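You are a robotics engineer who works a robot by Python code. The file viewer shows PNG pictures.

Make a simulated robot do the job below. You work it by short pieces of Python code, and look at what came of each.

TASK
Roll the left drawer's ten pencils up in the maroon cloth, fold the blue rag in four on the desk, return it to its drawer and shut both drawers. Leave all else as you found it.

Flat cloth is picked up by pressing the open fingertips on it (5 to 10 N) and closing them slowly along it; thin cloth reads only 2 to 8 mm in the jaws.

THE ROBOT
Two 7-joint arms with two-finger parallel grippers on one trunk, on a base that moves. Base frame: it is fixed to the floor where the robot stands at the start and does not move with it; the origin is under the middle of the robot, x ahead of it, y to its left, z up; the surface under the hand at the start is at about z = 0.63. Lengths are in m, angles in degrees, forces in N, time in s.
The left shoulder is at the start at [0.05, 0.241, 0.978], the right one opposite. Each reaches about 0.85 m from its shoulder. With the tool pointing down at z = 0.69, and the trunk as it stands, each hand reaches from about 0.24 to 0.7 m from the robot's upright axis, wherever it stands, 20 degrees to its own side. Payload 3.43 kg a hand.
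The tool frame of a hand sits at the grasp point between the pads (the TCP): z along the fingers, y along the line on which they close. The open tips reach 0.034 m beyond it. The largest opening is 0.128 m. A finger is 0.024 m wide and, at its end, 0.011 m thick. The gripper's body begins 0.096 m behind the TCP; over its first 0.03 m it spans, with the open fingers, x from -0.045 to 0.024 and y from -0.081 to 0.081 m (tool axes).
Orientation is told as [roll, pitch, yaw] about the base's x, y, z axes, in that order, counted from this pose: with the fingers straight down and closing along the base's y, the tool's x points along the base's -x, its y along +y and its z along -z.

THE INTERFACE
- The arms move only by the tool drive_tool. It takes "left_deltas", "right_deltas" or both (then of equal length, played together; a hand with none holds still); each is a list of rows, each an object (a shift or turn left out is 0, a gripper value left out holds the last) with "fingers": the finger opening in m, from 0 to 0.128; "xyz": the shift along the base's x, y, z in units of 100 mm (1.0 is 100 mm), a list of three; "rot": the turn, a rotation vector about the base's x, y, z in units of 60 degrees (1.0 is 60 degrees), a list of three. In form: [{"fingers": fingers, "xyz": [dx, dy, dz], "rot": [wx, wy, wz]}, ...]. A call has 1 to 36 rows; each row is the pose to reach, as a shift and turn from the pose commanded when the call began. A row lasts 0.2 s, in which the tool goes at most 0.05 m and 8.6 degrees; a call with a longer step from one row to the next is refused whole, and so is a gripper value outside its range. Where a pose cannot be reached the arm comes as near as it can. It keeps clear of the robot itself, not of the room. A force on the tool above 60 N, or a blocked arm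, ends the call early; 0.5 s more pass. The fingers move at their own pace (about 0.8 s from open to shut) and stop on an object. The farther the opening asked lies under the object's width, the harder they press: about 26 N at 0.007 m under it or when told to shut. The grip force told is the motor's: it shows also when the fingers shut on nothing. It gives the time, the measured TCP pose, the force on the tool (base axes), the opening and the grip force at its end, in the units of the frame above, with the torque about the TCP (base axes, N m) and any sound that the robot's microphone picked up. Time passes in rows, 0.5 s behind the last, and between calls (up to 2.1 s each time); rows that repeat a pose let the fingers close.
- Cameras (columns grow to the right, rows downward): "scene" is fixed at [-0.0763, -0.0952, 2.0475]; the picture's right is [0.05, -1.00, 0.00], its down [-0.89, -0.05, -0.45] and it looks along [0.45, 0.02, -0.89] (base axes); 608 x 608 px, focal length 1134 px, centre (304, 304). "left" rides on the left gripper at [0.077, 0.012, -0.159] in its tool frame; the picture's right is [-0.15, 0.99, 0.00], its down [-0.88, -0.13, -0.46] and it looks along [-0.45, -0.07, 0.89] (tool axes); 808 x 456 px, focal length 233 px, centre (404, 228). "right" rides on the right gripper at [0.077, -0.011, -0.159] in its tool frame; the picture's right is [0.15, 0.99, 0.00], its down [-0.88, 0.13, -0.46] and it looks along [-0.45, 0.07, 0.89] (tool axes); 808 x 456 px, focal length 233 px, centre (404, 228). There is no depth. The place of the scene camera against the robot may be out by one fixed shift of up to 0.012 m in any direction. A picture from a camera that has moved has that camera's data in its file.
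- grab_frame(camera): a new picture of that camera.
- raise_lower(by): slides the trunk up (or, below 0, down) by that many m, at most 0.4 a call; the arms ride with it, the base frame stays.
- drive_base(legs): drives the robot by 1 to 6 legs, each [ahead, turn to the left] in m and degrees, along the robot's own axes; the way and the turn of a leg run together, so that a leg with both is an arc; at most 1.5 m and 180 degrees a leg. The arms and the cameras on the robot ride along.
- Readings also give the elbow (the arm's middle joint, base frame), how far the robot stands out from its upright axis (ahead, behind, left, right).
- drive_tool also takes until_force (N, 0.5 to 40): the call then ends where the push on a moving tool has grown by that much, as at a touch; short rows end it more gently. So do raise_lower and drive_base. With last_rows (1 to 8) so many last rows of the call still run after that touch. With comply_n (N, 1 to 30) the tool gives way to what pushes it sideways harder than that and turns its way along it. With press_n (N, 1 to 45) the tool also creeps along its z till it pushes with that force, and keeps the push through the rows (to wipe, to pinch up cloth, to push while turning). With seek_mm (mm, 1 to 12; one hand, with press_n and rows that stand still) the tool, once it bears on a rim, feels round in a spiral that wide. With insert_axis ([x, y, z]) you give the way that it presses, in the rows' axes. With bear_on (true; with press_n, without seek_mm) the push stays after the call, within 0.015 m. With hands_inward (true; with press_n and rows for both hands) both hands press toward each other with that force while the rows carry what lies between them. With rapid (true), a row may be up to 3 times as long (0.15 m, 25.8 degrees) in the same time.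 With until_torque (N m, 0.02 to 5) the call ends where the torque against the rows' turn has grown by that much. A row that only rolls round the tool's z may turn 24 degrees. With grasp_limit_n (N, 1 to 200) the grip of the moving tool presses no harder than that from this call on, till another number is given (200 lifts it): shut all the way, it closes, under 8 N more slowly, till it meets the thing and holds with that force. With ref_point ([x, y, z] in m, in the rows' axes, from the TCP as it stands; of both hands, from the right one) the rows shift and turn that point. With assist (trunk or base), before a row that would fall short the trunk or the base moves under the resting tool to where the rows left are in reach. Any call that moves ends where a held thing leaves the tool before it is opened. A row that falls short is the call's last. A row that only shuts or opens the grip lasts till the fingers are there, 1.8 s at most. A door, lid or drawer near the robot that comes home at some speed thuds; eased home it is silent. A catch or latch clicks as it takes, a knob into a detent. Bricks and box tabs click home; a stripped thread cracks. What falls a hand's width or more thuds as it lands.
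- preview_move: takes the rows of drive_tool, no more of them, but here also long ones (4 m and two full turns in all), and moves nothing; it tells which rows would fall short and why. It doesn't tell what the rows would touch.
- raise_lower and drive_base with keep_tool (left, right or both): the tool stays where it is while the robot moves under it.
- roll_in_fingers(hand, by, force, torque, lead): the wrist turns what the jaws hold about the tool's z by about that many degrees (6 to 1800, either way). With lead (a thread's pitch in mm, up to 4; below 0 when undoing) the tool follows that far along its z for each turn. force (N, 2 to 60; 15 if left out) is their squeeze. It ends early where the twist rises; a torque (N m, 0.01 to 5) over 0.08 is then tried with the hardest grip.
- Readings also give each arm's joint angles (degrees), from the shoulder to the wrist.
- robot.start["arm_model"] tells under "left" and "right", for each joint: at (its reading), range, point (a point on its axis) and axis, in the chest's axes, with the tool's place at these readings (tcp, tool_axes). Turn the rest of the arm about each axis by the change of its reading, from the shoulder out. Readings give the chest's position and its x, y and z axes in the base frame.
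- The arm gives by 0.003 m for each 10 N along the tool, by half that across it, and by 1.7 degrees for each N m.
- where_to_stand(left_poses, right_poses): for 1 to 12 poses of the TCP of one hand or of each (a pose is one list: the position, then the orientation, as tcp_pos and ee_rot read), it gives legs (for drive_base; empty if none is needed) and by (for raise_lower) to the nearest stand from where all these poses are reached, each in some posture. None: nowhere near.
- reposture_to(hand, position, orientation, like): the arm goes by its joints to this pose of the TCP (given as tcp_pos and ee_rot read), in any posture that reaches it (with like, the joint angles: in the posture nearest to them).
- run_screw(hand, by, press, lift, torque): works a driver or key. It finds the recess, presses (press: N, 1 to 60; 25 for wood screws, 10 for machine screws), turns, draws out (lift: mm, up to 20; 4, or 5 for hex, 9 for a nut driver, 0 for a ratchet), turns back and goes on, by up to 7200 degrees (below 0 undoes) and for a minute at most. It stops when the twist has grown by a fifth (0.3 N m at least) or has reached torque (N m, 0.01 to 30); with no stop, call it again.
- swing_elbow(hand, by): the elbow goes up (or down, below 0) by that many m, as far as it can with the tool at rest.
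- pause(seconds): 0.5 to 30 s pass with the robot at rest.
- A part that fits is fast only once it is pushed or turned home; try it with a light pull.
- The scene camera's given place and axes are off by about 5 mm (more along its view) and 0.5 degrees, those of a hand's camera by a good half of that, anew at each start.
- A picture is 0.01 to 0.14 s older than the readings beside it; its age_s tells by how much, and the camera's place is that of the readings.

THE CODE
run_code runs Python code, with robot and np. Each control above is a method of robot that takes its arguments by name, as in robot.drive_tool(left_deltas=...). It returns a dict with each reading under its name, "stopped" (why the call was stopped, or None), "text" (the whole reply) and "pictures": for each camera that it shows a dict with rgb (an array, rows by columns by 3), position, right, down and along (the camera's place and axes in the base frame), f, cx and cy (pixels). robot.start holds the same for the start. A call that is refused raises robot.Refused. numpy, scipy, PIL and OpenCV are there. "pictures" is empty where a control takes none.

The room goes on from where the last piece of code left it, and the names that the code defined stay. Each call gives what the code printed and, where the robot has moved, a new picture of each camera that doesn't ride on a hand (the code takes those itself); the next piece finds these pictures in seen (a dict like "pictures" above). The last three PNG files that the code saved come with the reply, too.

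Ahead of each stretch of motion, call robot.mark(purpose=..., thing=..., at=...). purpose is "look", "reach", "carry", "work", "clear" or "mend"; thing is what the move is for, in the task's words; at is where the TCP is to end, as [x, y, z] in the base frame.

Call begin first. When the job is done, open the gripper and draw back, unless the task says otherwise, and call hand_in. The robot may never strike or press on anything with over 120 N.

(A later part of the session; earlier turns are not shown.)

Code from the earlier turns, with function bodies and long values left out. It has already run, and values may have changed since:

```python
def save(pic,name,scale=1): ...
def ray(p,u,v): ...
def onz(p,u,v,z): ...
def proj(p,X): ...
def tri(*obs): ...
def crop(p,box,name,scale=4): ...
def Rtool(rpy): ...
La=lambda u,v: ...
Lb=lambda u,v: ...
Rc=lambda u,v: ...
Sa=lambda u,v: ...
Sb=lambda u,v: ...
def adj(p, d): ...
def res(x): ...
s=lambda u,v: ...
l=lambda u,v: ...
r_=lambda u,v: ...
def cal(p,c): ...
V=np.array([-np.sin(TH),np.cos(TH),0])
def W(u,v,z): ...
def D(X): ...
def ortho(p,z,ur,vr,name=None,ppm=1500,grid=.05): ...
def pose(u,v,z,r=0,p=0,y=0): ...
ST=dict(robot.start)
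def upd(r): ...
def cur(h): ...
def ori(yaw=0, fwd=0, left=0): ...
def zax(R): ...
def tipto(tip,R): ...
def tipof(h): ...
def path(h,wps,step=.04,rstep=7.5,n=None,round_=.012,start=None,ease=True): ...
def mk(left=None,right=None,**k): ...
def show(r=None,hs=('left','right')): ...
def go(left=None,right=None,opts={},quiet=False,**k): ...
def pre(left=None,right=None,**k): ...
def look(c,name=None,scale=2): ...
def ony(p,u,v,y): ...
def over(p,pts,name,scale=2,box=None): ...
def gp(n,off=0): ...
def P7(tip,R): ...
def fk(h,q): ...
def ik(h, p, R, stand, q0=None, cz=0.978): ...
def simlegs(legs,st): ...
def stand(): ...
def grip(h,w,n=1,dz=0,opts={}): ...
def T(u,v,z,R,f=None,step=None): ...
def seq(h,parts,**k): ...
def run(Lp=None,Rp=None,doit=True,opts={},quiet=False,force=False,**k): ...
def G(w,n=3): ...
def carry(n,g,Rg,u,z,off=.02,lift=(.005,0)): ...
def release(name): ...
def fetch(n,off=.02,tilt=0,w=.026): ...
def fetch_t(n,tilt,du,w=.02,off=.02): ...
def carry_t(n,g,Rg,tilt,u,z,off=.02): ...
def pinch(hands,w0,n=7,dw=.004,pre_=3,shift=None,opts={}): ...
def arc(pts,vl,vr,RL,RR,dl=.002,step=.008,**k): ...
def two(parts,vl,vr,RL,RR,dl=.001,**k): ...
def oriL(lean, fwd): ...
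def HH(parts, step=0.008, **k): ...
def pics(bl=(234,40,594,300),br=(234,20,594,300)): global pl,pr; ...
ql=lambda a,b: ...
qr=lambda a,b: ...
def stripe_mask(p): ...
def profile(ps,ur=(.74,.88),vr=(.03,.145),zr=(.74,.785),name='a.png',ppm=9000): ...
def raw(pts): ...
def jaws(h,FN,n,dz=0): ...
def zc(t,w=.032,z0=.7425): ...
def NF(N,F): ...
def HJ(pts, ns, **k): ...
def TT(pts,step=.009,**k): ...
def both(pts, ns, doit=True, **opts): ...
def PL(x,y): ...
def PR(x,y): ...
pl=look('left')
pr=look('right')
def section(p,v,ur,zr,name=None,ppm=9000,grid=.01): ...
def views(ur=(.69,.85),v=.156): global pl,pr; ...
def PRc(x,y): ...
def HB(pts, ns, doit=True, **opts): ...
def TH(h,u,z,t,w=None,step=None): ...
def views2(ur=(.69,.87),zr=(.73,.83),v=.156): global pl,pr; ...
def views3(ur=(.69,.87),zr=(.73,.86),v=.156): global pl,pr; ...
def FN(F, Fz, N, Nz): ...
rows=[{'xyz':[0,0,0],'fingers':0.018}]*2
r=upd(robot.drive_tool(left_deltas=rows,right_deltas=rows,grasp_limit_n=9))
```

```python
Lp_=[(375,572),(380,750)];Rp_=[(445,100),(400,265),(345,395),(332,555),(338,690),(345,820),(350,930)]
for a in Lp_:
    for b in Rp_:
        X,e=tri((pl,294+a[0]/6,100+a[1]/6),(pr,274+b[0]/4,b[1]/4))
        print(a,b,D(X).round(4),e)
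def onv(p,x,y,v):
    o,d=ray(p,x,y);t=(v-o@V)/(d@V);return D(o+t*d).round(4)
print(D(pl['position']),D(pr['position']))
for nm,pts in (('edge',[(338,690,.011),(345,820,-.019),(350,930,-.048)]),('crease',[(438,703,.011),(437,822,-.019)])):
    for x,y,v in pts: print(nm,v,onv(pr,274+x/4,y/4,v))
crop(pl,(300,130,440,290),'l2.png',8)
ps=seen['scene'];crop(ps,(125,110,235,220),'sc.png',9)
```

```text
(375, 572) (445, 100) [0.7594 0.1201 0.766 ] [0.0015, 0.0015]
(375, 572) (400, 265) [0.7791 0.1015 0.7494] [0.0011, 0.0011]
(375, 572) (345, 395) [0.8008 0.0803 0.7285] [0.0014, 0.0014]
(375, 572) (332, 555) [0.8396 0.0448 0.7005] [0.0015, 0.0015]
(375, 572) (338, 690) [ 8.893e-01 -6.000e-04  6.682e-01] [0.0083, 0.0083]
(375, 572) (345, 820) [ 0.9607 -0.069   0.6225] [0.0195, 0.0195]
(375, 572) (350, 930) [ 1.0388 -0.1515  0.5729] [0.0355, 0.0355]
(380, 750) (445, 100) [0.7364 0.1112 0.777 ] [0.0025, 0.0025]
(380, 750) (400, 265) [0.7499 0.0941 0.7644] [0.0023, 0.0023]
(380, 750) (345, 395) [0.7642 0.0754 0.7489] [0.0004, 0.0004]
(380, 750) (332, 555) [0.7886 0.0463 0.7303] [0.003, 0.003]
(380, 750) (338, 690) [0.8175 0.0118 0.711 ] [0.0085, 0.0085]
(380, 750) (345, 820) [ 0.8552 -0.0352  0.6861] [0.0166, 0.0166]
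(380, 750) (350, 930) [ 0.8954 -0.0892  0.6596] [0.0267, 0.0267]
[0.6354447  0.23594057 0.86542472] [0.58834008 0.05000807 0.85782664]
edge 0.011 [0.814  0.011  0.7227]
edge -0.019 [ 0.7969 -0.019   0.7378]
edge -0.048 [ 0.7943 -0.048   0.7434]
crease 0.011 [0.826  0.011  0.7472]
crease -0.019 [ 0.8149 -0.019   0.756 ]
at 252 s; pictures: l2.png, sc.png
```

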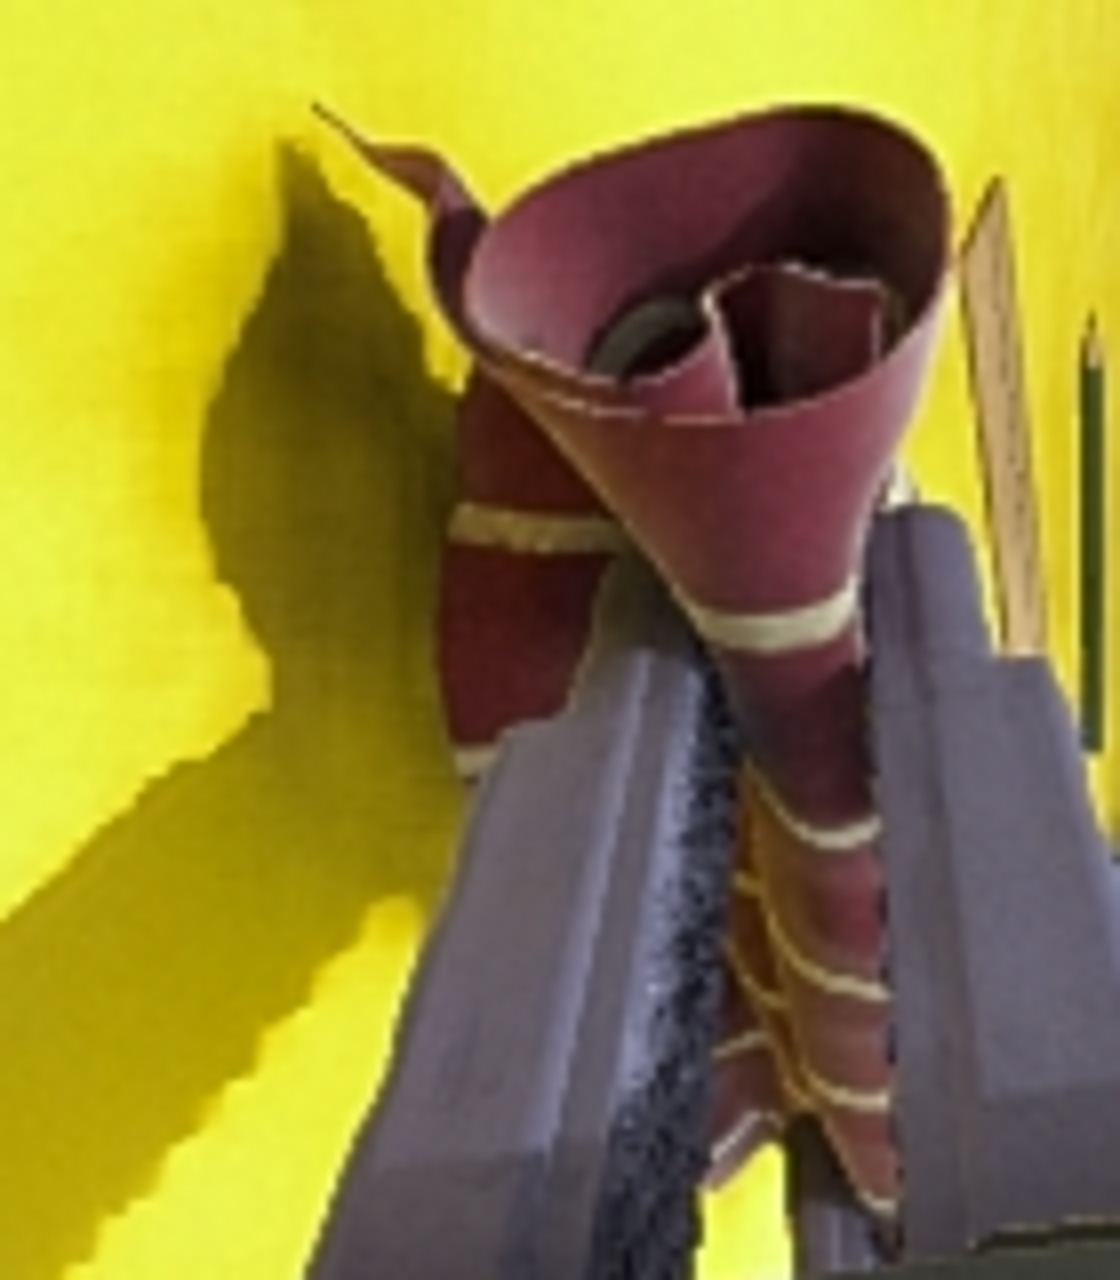

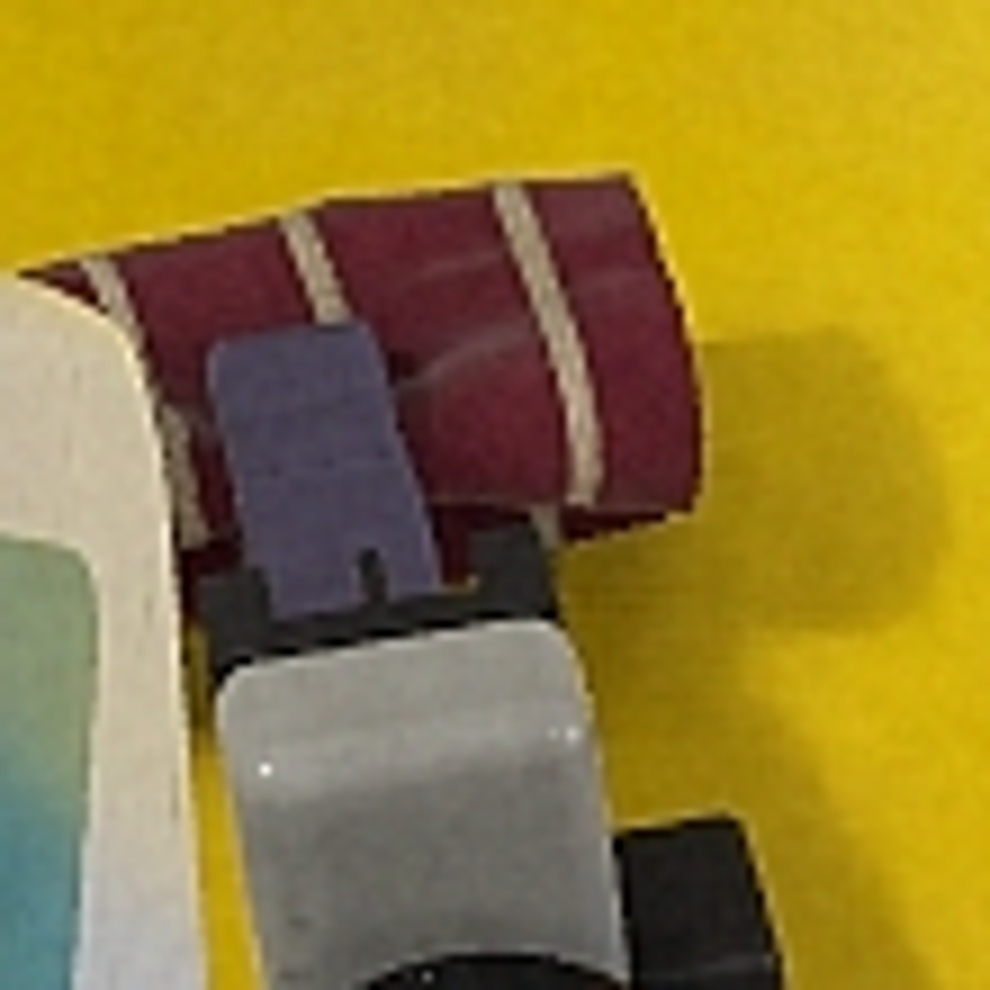

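```python
def L8(x,y): return (pl,300+x/8,130+y/8)
def R4(x,y): return (pr,274+x/4,y/4)
for nm,a in (('creaseA',(768,1040)),('edgeA',(716,1052)),('creaseB',(772,1112)),('edgeB',(716,1155))):
    for v in (.011,-.019,-.048):
        print(nm,v,onv(*L8(*a),v))
for a,b in (((768,1040),(438,703)),((768,1040),(437,822)),((772,1112),(437,822)),((716,1155),(350,930)),((716,1155),(345,820)),((735,880),(445,420)),((735,950),(440,570)),((760,1005),(438,703))):
    X,e=tri(L8(*a),R4(*b));print(a,b,D(X).round(4),e)
crop(pl,(375,215,425,290),'l2.png',16)
```

```text
creaseA 0.011 [0.7736 0.011  0.7758]
creaseA -0.019 [ 0.7921 -0.019   0.7638]
creaseA -0.048 [ 0.8099 -0.048   0.7523]
edgeA 0.011 [0.7697 0.011  0.7689]
edgeA -0.019 [ 0.7876 -0.019   0.7561]
edgeA -0.048 [ 0.8049 -0.048   0.7436]
creaseB 0.011 [0.7621 0.011  0.7807]
creaseB -0.019 [ 0.7789 -0.019   0.7695]
creaseB -0.048 [ 0.7953 -0.048   0.7585]
edgeB 0.011 [0.7533 0.011  0.7754]
edgeB -0.019 [ 0.7691 -0.019   0.7634]
edgeB -0.048 [ 0.7843 -0.048   0.7518]
(768, 1040) (438, 703) [0.7669 0.0205 0.7773] [0.0024, 0.0024]
(768, 1040) (437, 822) [ 0.787  -0.0105  0.7678] [0.0006, 0.0006]
(772, 1112) (437, 822) [ 0.7716 -0.0058  0.7749] [0.0005, 0.0005]
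(716, 1155) (350, 930) [ 0.7801 -0.0411  0.7531] [0.0016, 0.0016]
(716, 1155) (345, 820) [ 0.7607 -0.0068  0.764 ] [0.0047, 0.0047]
(735, 880) (445, 420) [0.755  0.0708 0.7823] [0.0059, 0.0059]
(735, 950) (440, 570) [0.7631 0.0463 0.7775] [0.0033, 0.0033]
(760, 1005) (438, 703) [0.7731 0.0195 0.774 ] [0.002, 0.002]
at 252 s; pictures: l2.png
```

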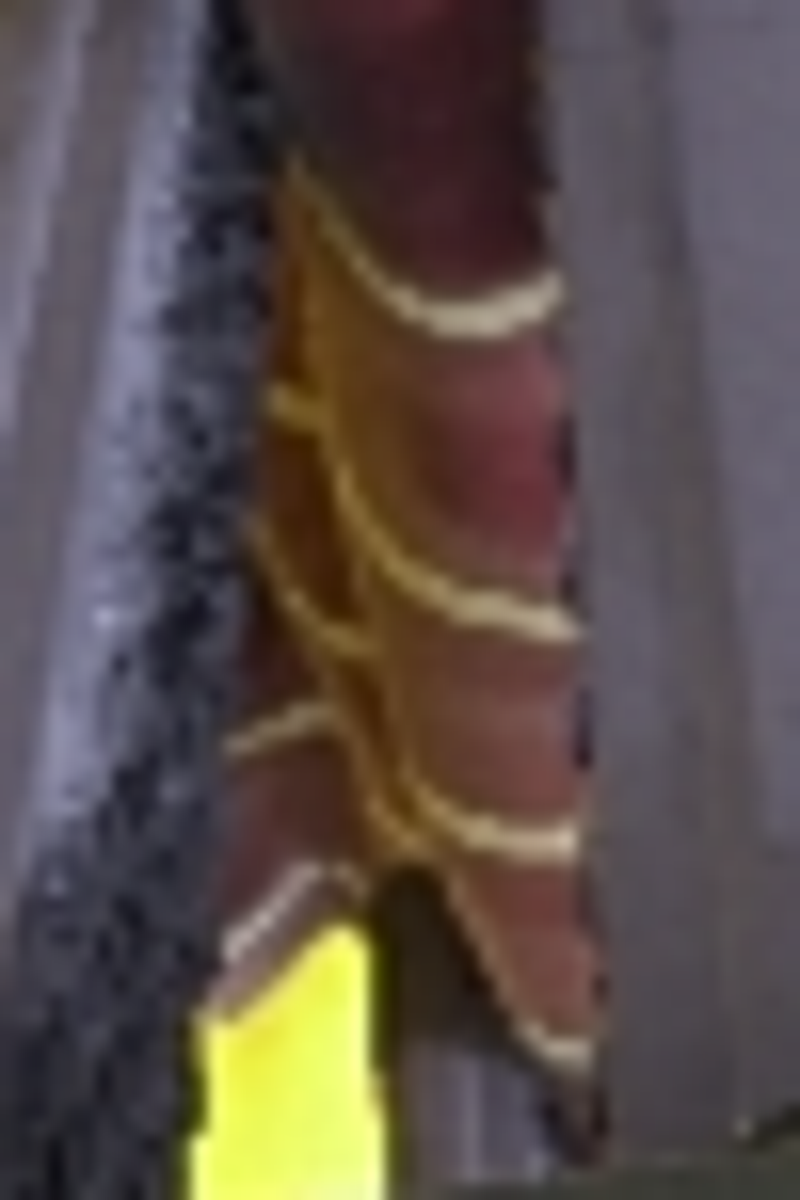

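```python
robot.mark(purpose='work',thing='maroon cloth roll',at=[float(x) for x in TH('right',.742,.775,77)[0]])
HB([(.780,.791,80),(.767,.783,80),(.742,.775,77)],[2,2,4])
def views4(ur=(.68,.86),zr=(.73,.84)):
    global pl,pr
    pl=look('left');pr=look('right')
    section(pl,.156,ur,zr,'s.png',ppm=7000)
    crop(pl,(300,130,440,290),'l.png',7)
    crop(pr,(304,0,504,280),'r.png',4)
views4()
```

```text
left tip(uvz) [0.7423 0.098  0.7751] rot [78.0, -4.2, -99.5] F [1.2, 3.2, -0.4] w 0.0156 g 7.8 elbow [0.432, 0.563, 0.906] q [75.2, 40.8, -110.6, 134.6, -20.3, -76.5, 14.5]
right tip(uvz) [ 0.743  -0.008   0.7753] rot [77.1, 1.2, -74.3] F [-1.4, 0.4, 0.3] w 0.0116 g 0.1 elbow [0.595, -0.06, 1.091] q [114.9, -3.1, -144.4, 131.9, -161.7, 97.8, 65.4]
["left joints allow a turn about the tool's z of: [220.0, -250.0]", "right joints allow a turn about the tool's z of: [110.0, -240.0]"] t 254.0 base [0.2231, 0.0904, 10.4] chest z 0.9759
at 255 s; pictures: scene, s.png, l.png, r.png
```

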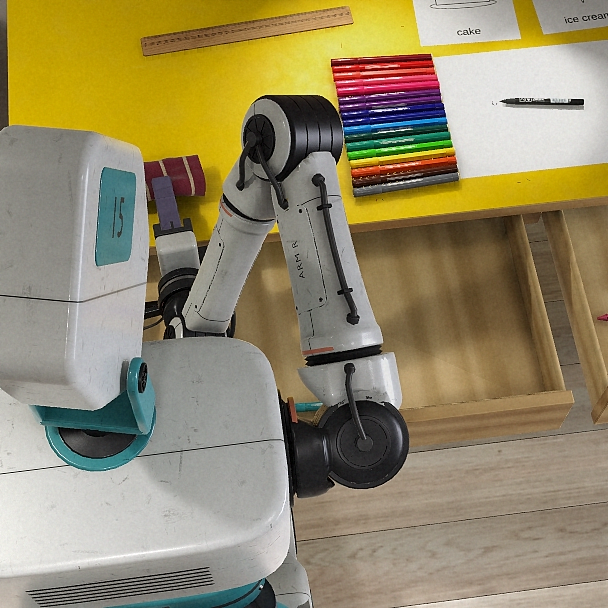

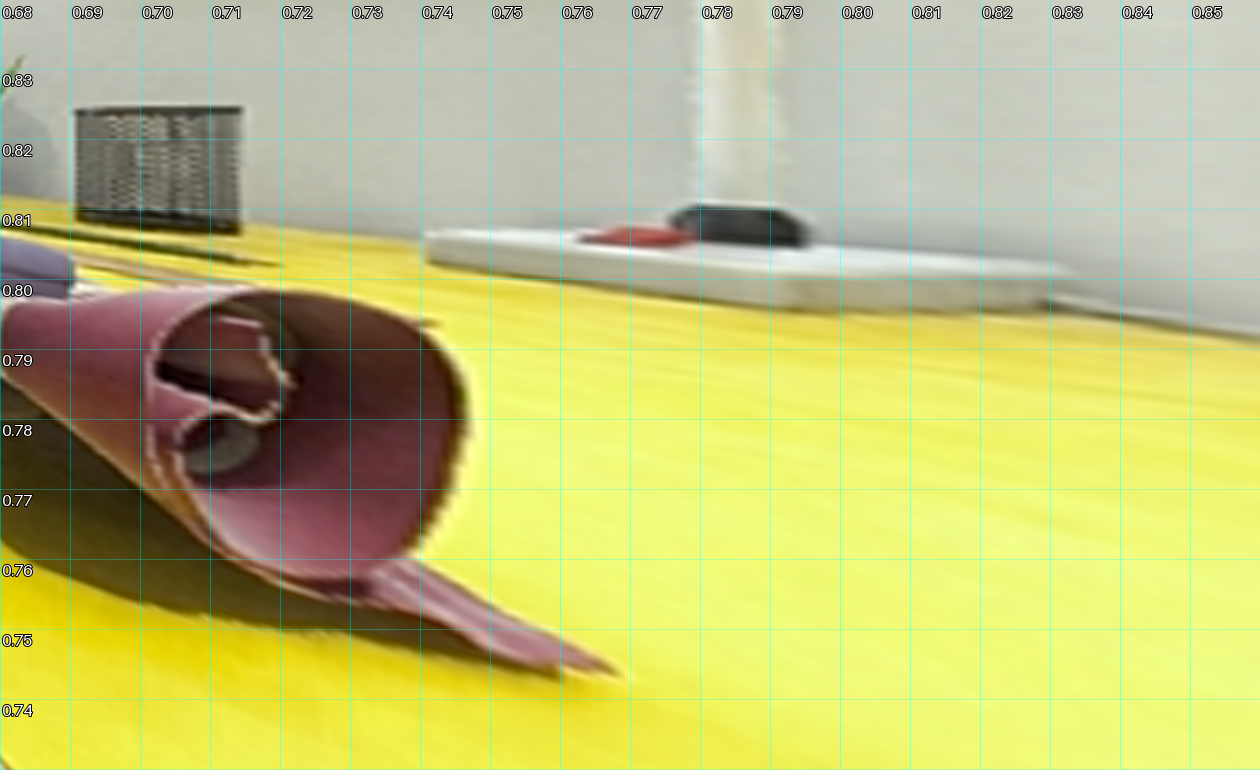

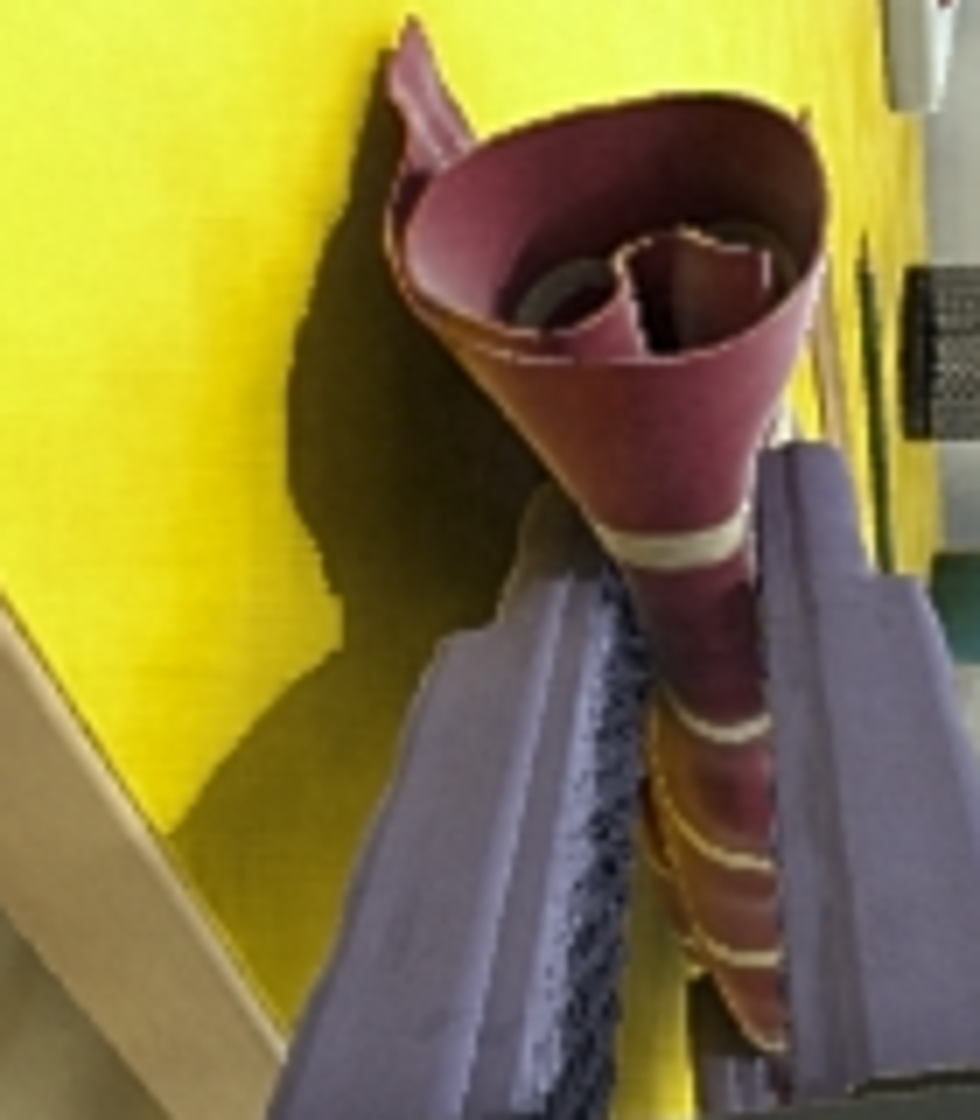

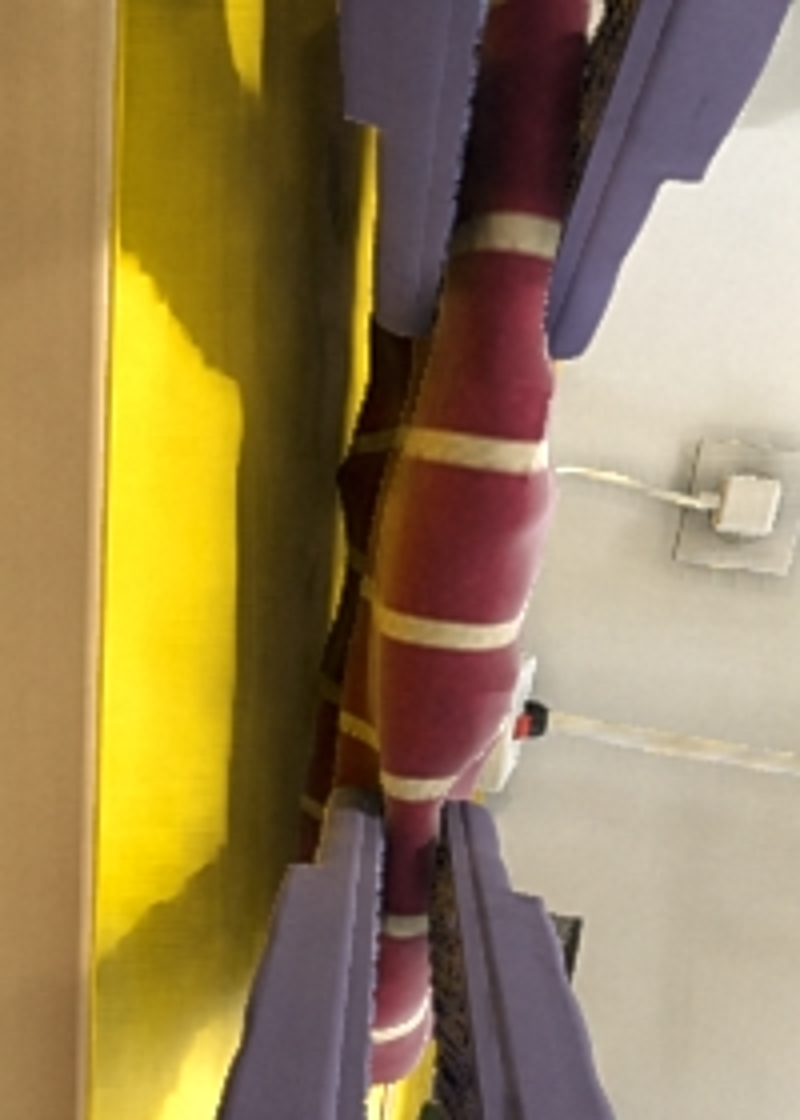

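```python
robot.mark(purpose='work',thing='maroon cloth roll',at=[float(x) for x in TH('right',.738,.759,32)[0]])
HB([(.739,.767,66),(.738,.762,48),(.738,.759,32)],[2,3,3])
views4(ur=(.67,.85),zr=(.73,.82))
```

```text
left tip(uvz) [0.7381 0.0984 0.7595] rot [33.7, -16.7, -90.8] F [-1.8, 1.9, -0.7] w 0.014 g 6.8 elbow [0.44, 0.566, 0.999] q [95.9, 41.2, -96.8, 121.8, 62.5, -60.9, -6.7]
right tip(uvz) [ 0.7392 -0.0076  0.7594] rot [32.0, 5.1, -76.8] F [-1.7, 0.0, 1.1] w 0.0118 g 0.4 elbow [0.576, -0.189, 1.1419] q [126.3, 20.8, -126.5, 118.6, -105.9, 51.8, 11.7]
["left joints allow a turn about the tool's z of: [200.0, -240.0]", "right joints allow a turn about the tool's z of: [170.0, -190.0]"] t 256.7 base [0.2231, 0.0904, 10.4] chest z 0.9766
at 257 s; pictures: scene, s.png, l.png, r.png
```

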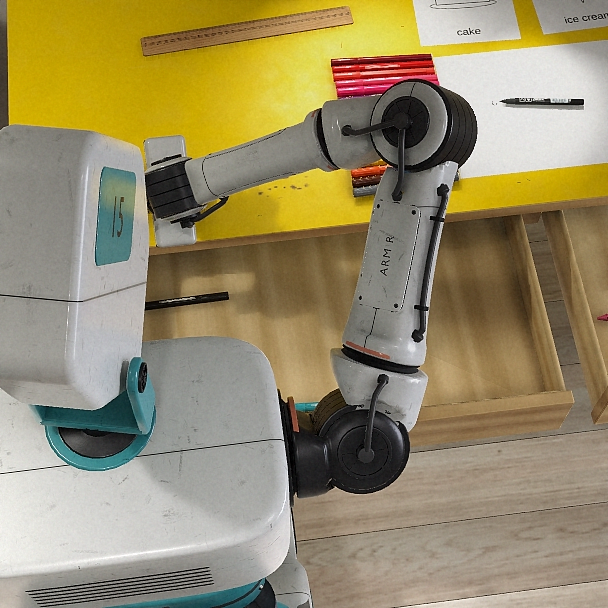

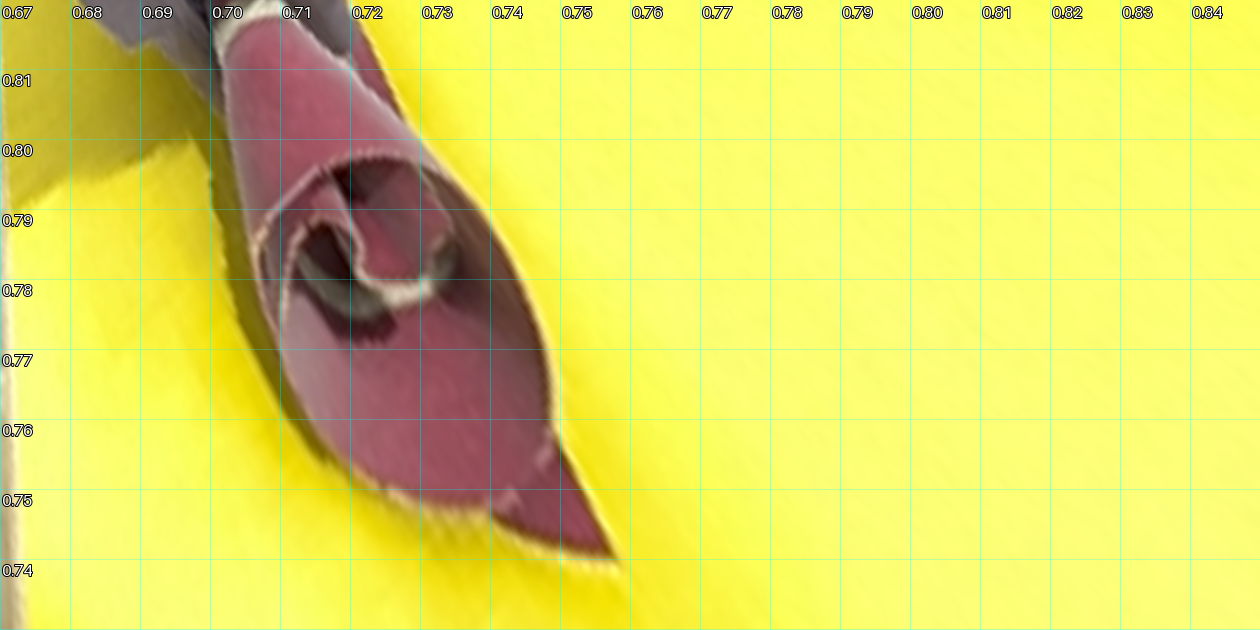

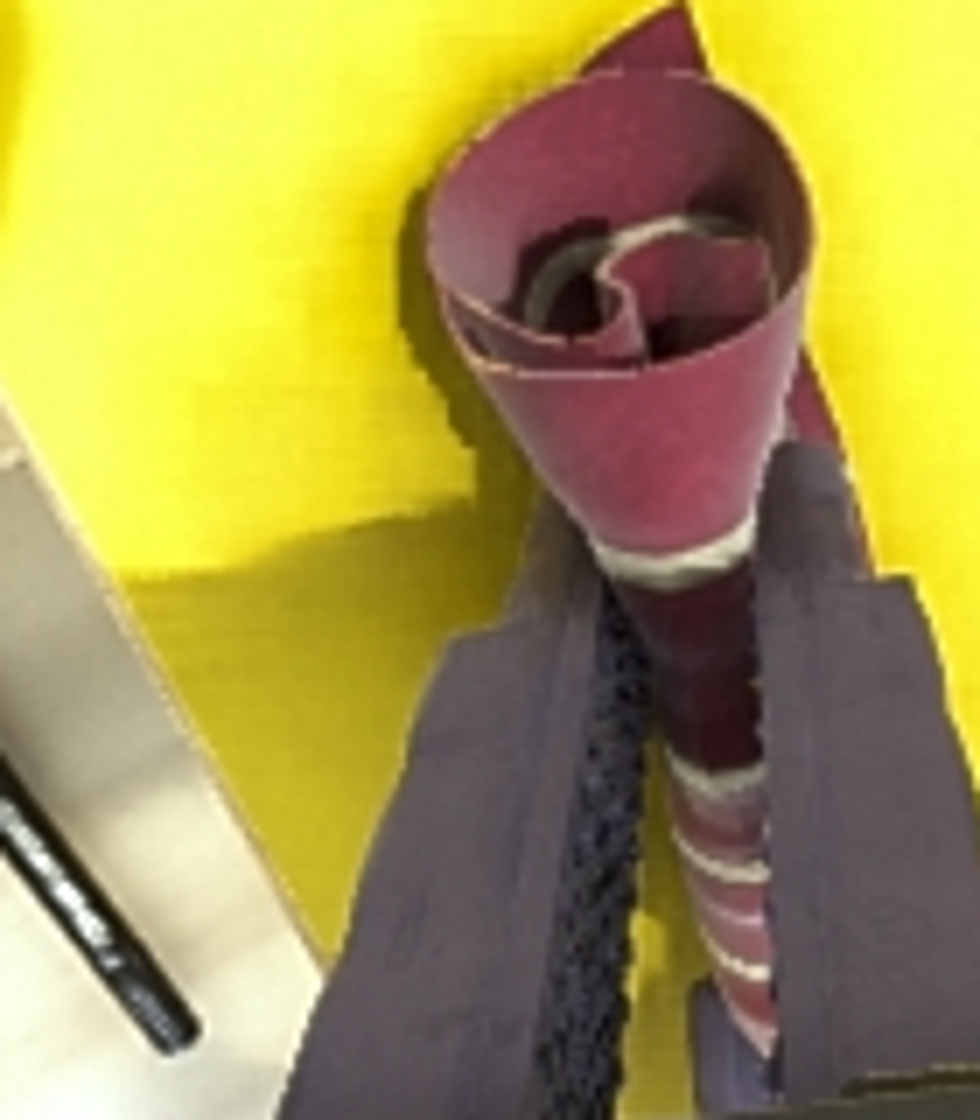

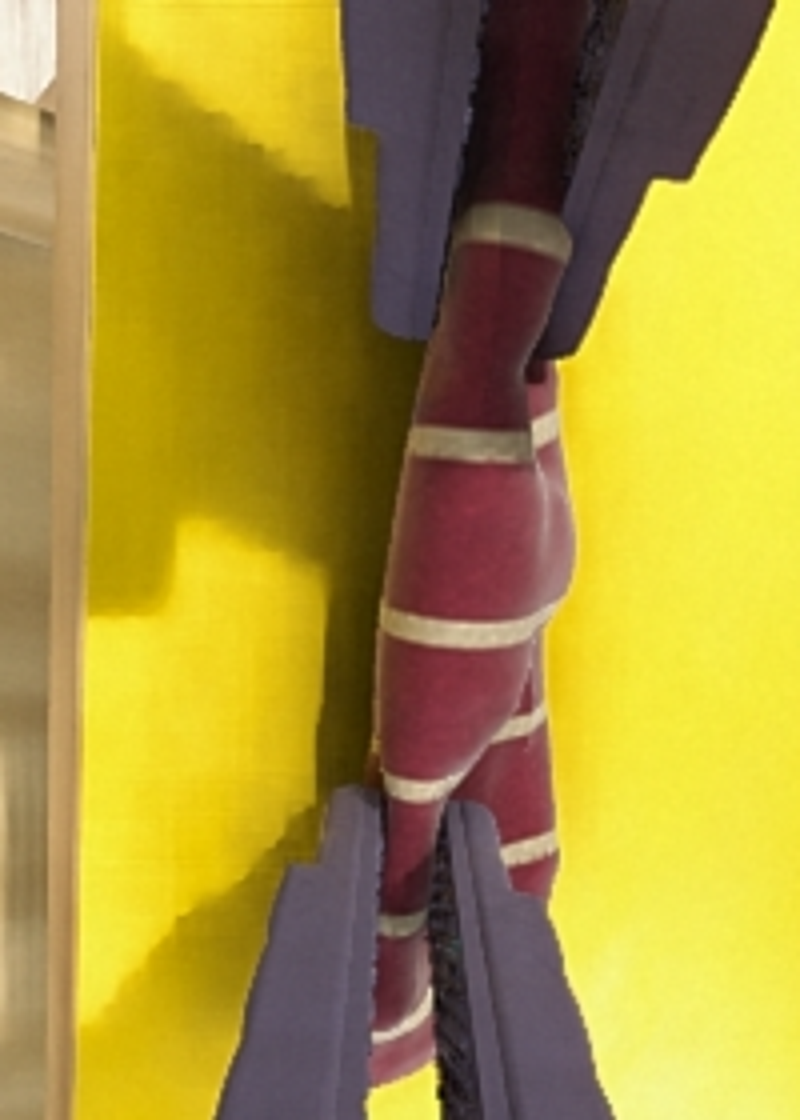

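```python
HB([(.742,.758,26,.024),(.750,.7575,18,.044)],[2,3],grasp_limit_n=40)
views4(ur=(.67,.85),zr=(.73,.82))
```

```text
left tip(uvz) [0.7499 0.0977 0.7576] rot [19.1, -19.1, -86.5] F [-2.6, 1.2, 0.3] w 0.044 g 0.0 elbow [0.455, 0.55, 1.007] q [97.2, 37.2, -94.8, 106.2, 86.2, -62.8, -22.4]
right tip(uvz) [ 0.7506 -0.0079  0.7568] rot [18.2, 6.0, -78.2] F [-1.6, -0.3, -0.3] w 0.0438 g 0.0 elbow [0.586, -0.189, 1.124] q [122.2, 21.3, -122.8, 103.1, -80.4, 54.7, -14.6]
["left joints allow a turn about the tool's z of: [150.0, -190.0]", "right joints allow a turn about the tool's z of: [200.0, -150.0]"] t 258.2 base [0.2231, 0.0904, 10.4] chest z 0.9759
at 258 s; pictures: scene, s.png, l.png, r.png
```

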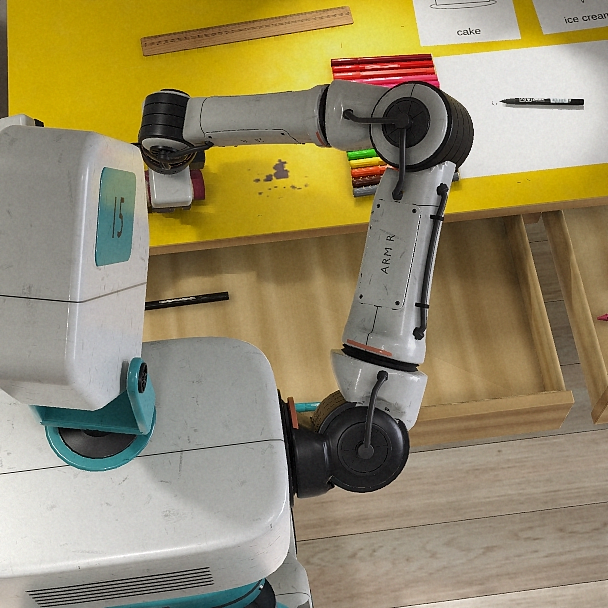

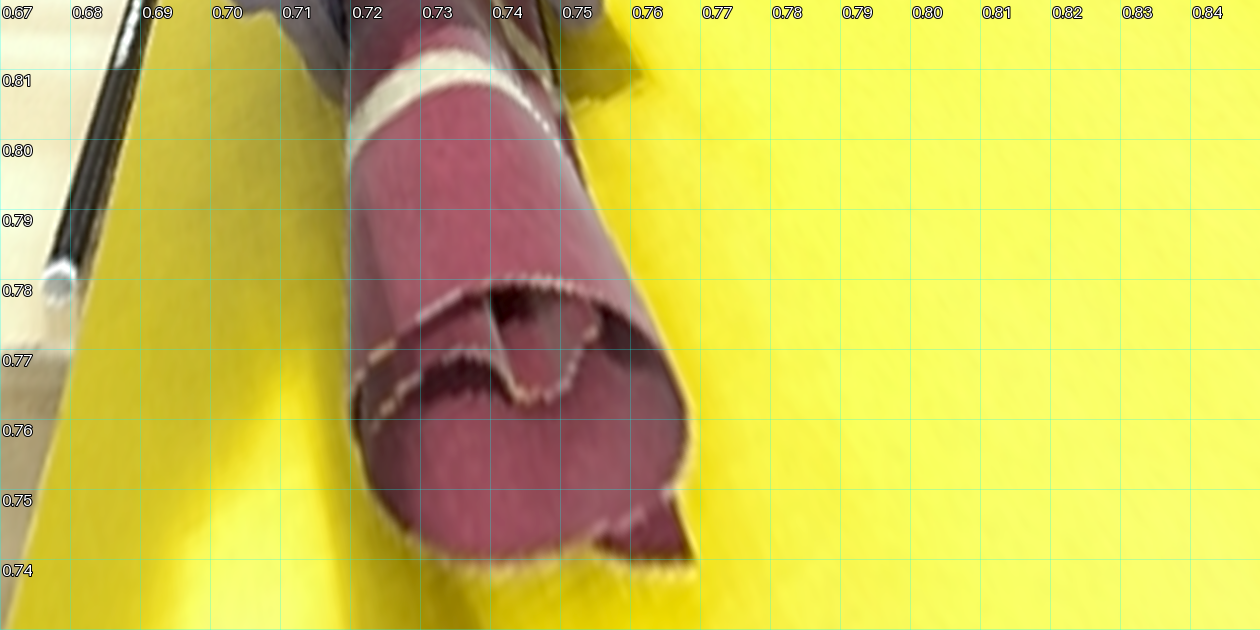

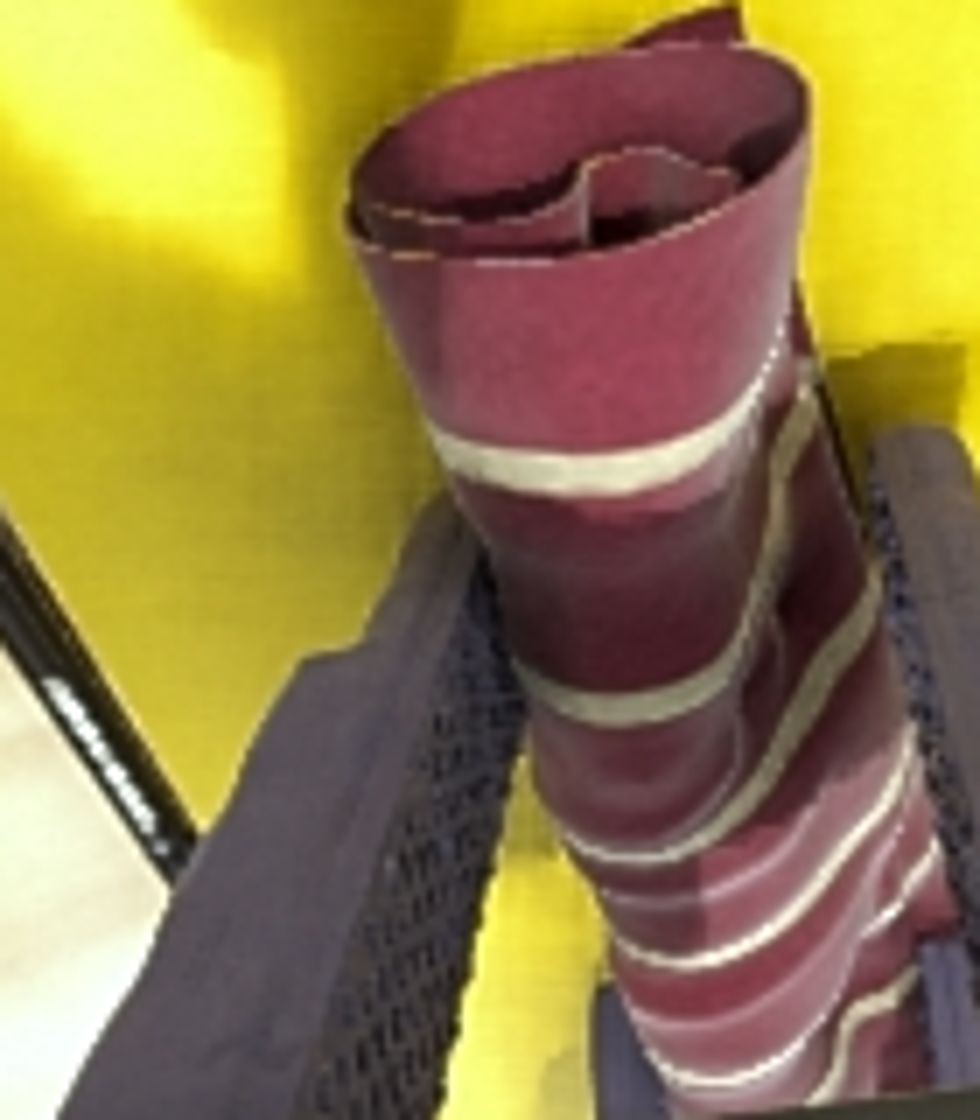

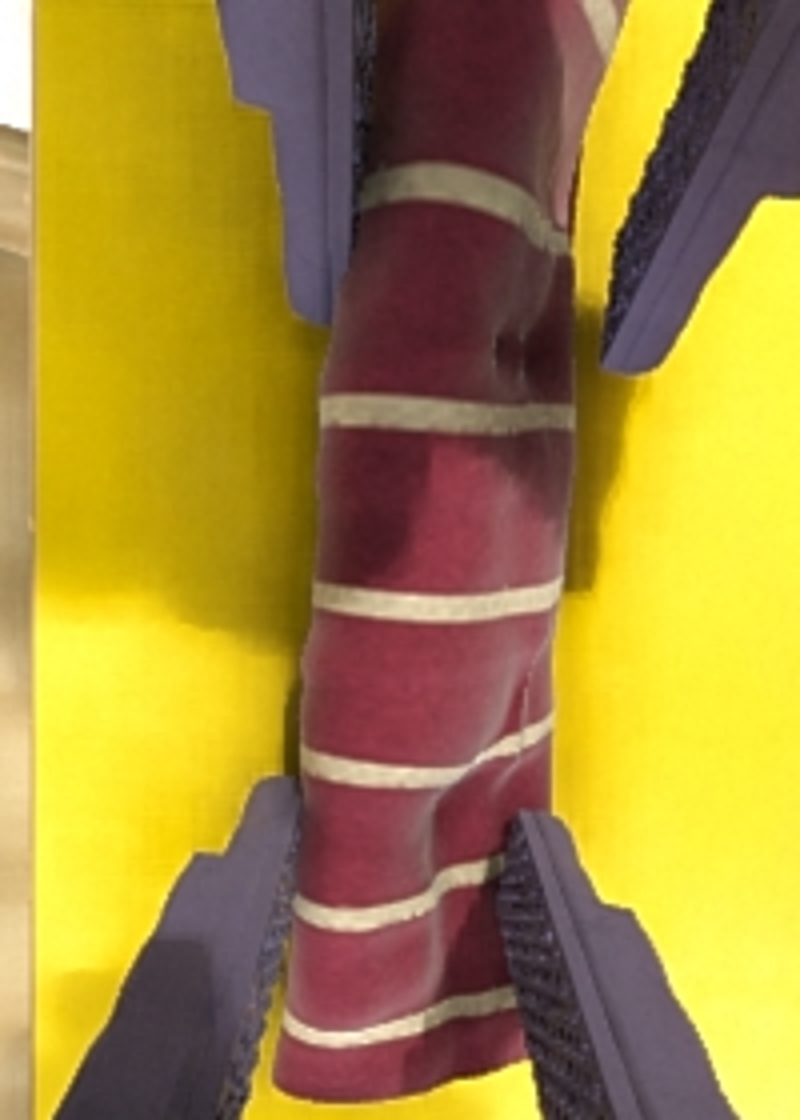

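```python
CF={'left':(.098,-20,0.),'right':(-.008,6,0.)}
robot.mark(purpose='carry',thing='maroon cloth roll',at=[float(x) for x in TH('right',.93,.759,21)[0]])
HB([(.755,.7578,18),(.767,.758,18),(.91,.759,21),(.924,.759,21),(.93,.759,21)],[1,1,7,1,1])
views4(ur=(.84,1.02),zr=(.73,.82))
```

```text
left tip(uvz) [0.9291 0.0983 0.7585] rot [22.0, -18.8, -87.5] F [-0.5, 0.5, -0.1] w 0.044 g 0.0 elbow [0.519, 0.456, 0.986] q [91.7, 16.2, -89.4, 54.0, 95.1, -63.5, -57.1]
right tip(uvz) [ 0.9298 -0.0082  0.7598] rot [20.7, 5.4, -77.9] F [-1.4, -0.5, 0.0] w 0.0438 g 0.2 elbow [0.618, -0.101, 1.047] q [104.8, 6.2, -116.7, 50.1, -71.5, 61.8, -49.8]
["left joints allow a turn about the tool's z of: [110.0, -230.0]", "right joints allow a turn about the tool's z of: [230.0, -120.0]"] t 260.9 base [0.2231, 0.0904, 10.4] chest z 0.9764
at 261 s; pictures: scene, s.png, l.png, r.png
```

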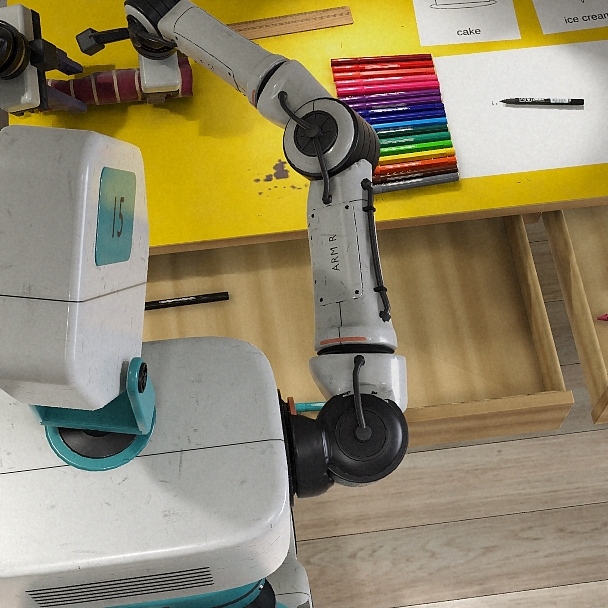

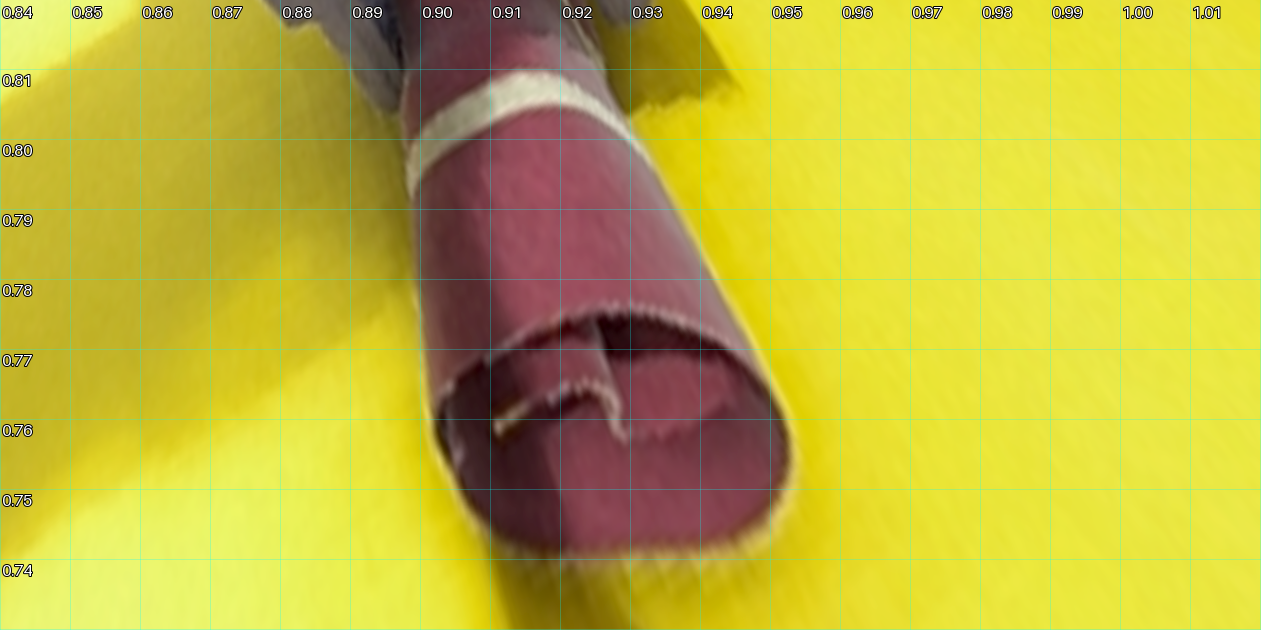

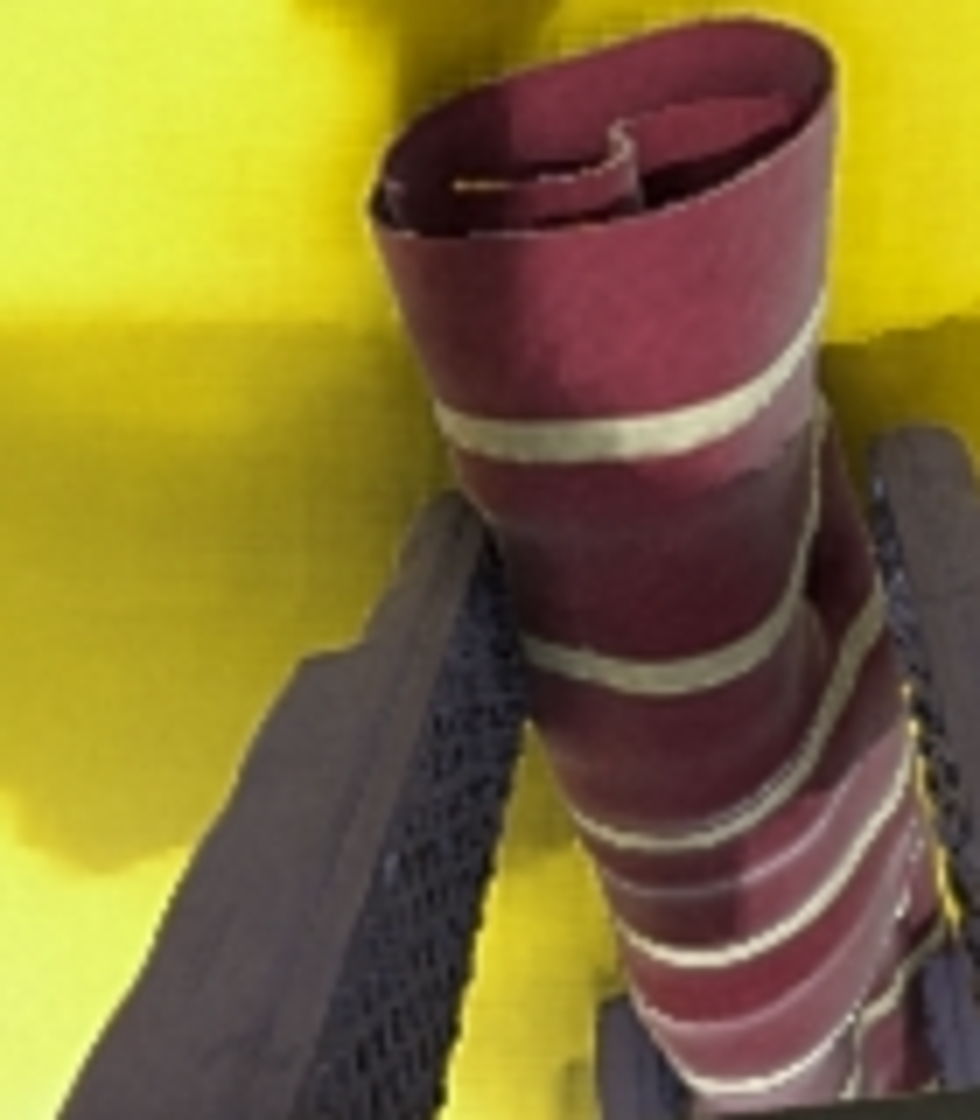

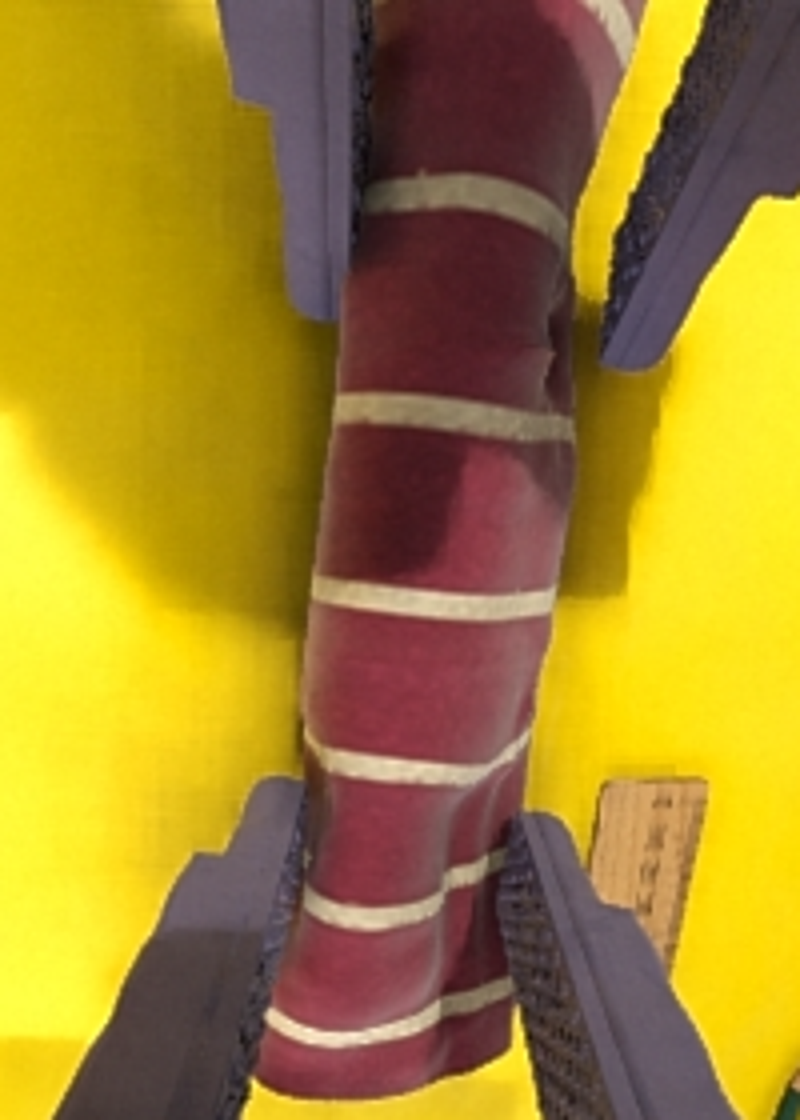

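```python
robot.mark(purpose='clear',thing='maroon cloth roll',at=[float(x) for x in tipto(W(.84,-.03,.83),oriL(6,21))])
Lp=[[TH('left',.928,.762,19,.06,.002),T(.917,.112,.795,oriL(-22,19),.06,.015),T(.885,.20,.80,oriL(-44,22),.07,.03)]]
Rp=[[TH('right',.928,.762,19,.06,.002),T(.917,-.012,.795,oriL(6,19),.06,.015),T(.84,-.03,.83,oriL(6,21),.05,.03)]]
run(Lp,Rp,step=.03,round_=.004)
pl=look('left');pr=look('right')
section(pl,.156,(.86,1.0),(.73,.80),'s.png',ppm=9000)
ortho(pr,0.755,(0.86,1.02),(-0.12,0.20),'o.png',ppm=3500,grid=0.02)
crop(seen['scene'],(0,0,304,304),'sc.png',1)
crop(look('scene'),(10,40,230,140),'sc.png',6)
```

```text
left tip(uvz) [0.8855 0.1998 0.8011] rot [29.6, -40.2, -99.8] F [-0.2, 1.0, -1.6] w 0.07 g 0.0 elbow [0.436, 0.568, 0.946] q [81.6, 41.7, -73.5, 65.9, 116.4, -64.5, -82.6]
right tip(uvz) [ 0.8404 -0.0304  0.8299] rot [21.3, 5.8, -77.9] F [-0.7, -0.4, 0.0] w 0.0498 g 0.1 elbow [0.588, -0.184, 1.122] q [121.4, 20.6, -118.1, 82.6, -72.7, 62.3, -34.3]
["left joints allow a turn about the tool's z of: [90.0, -270.0]", "right joints allow a turn about the tool's z of: [220.0, -140.0]"] t 263.5 base [0.2231, 0.0904, 10.4] chest z 0.9763
at 263 s; pictures: scene, s.png, o.png, sc.png
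```

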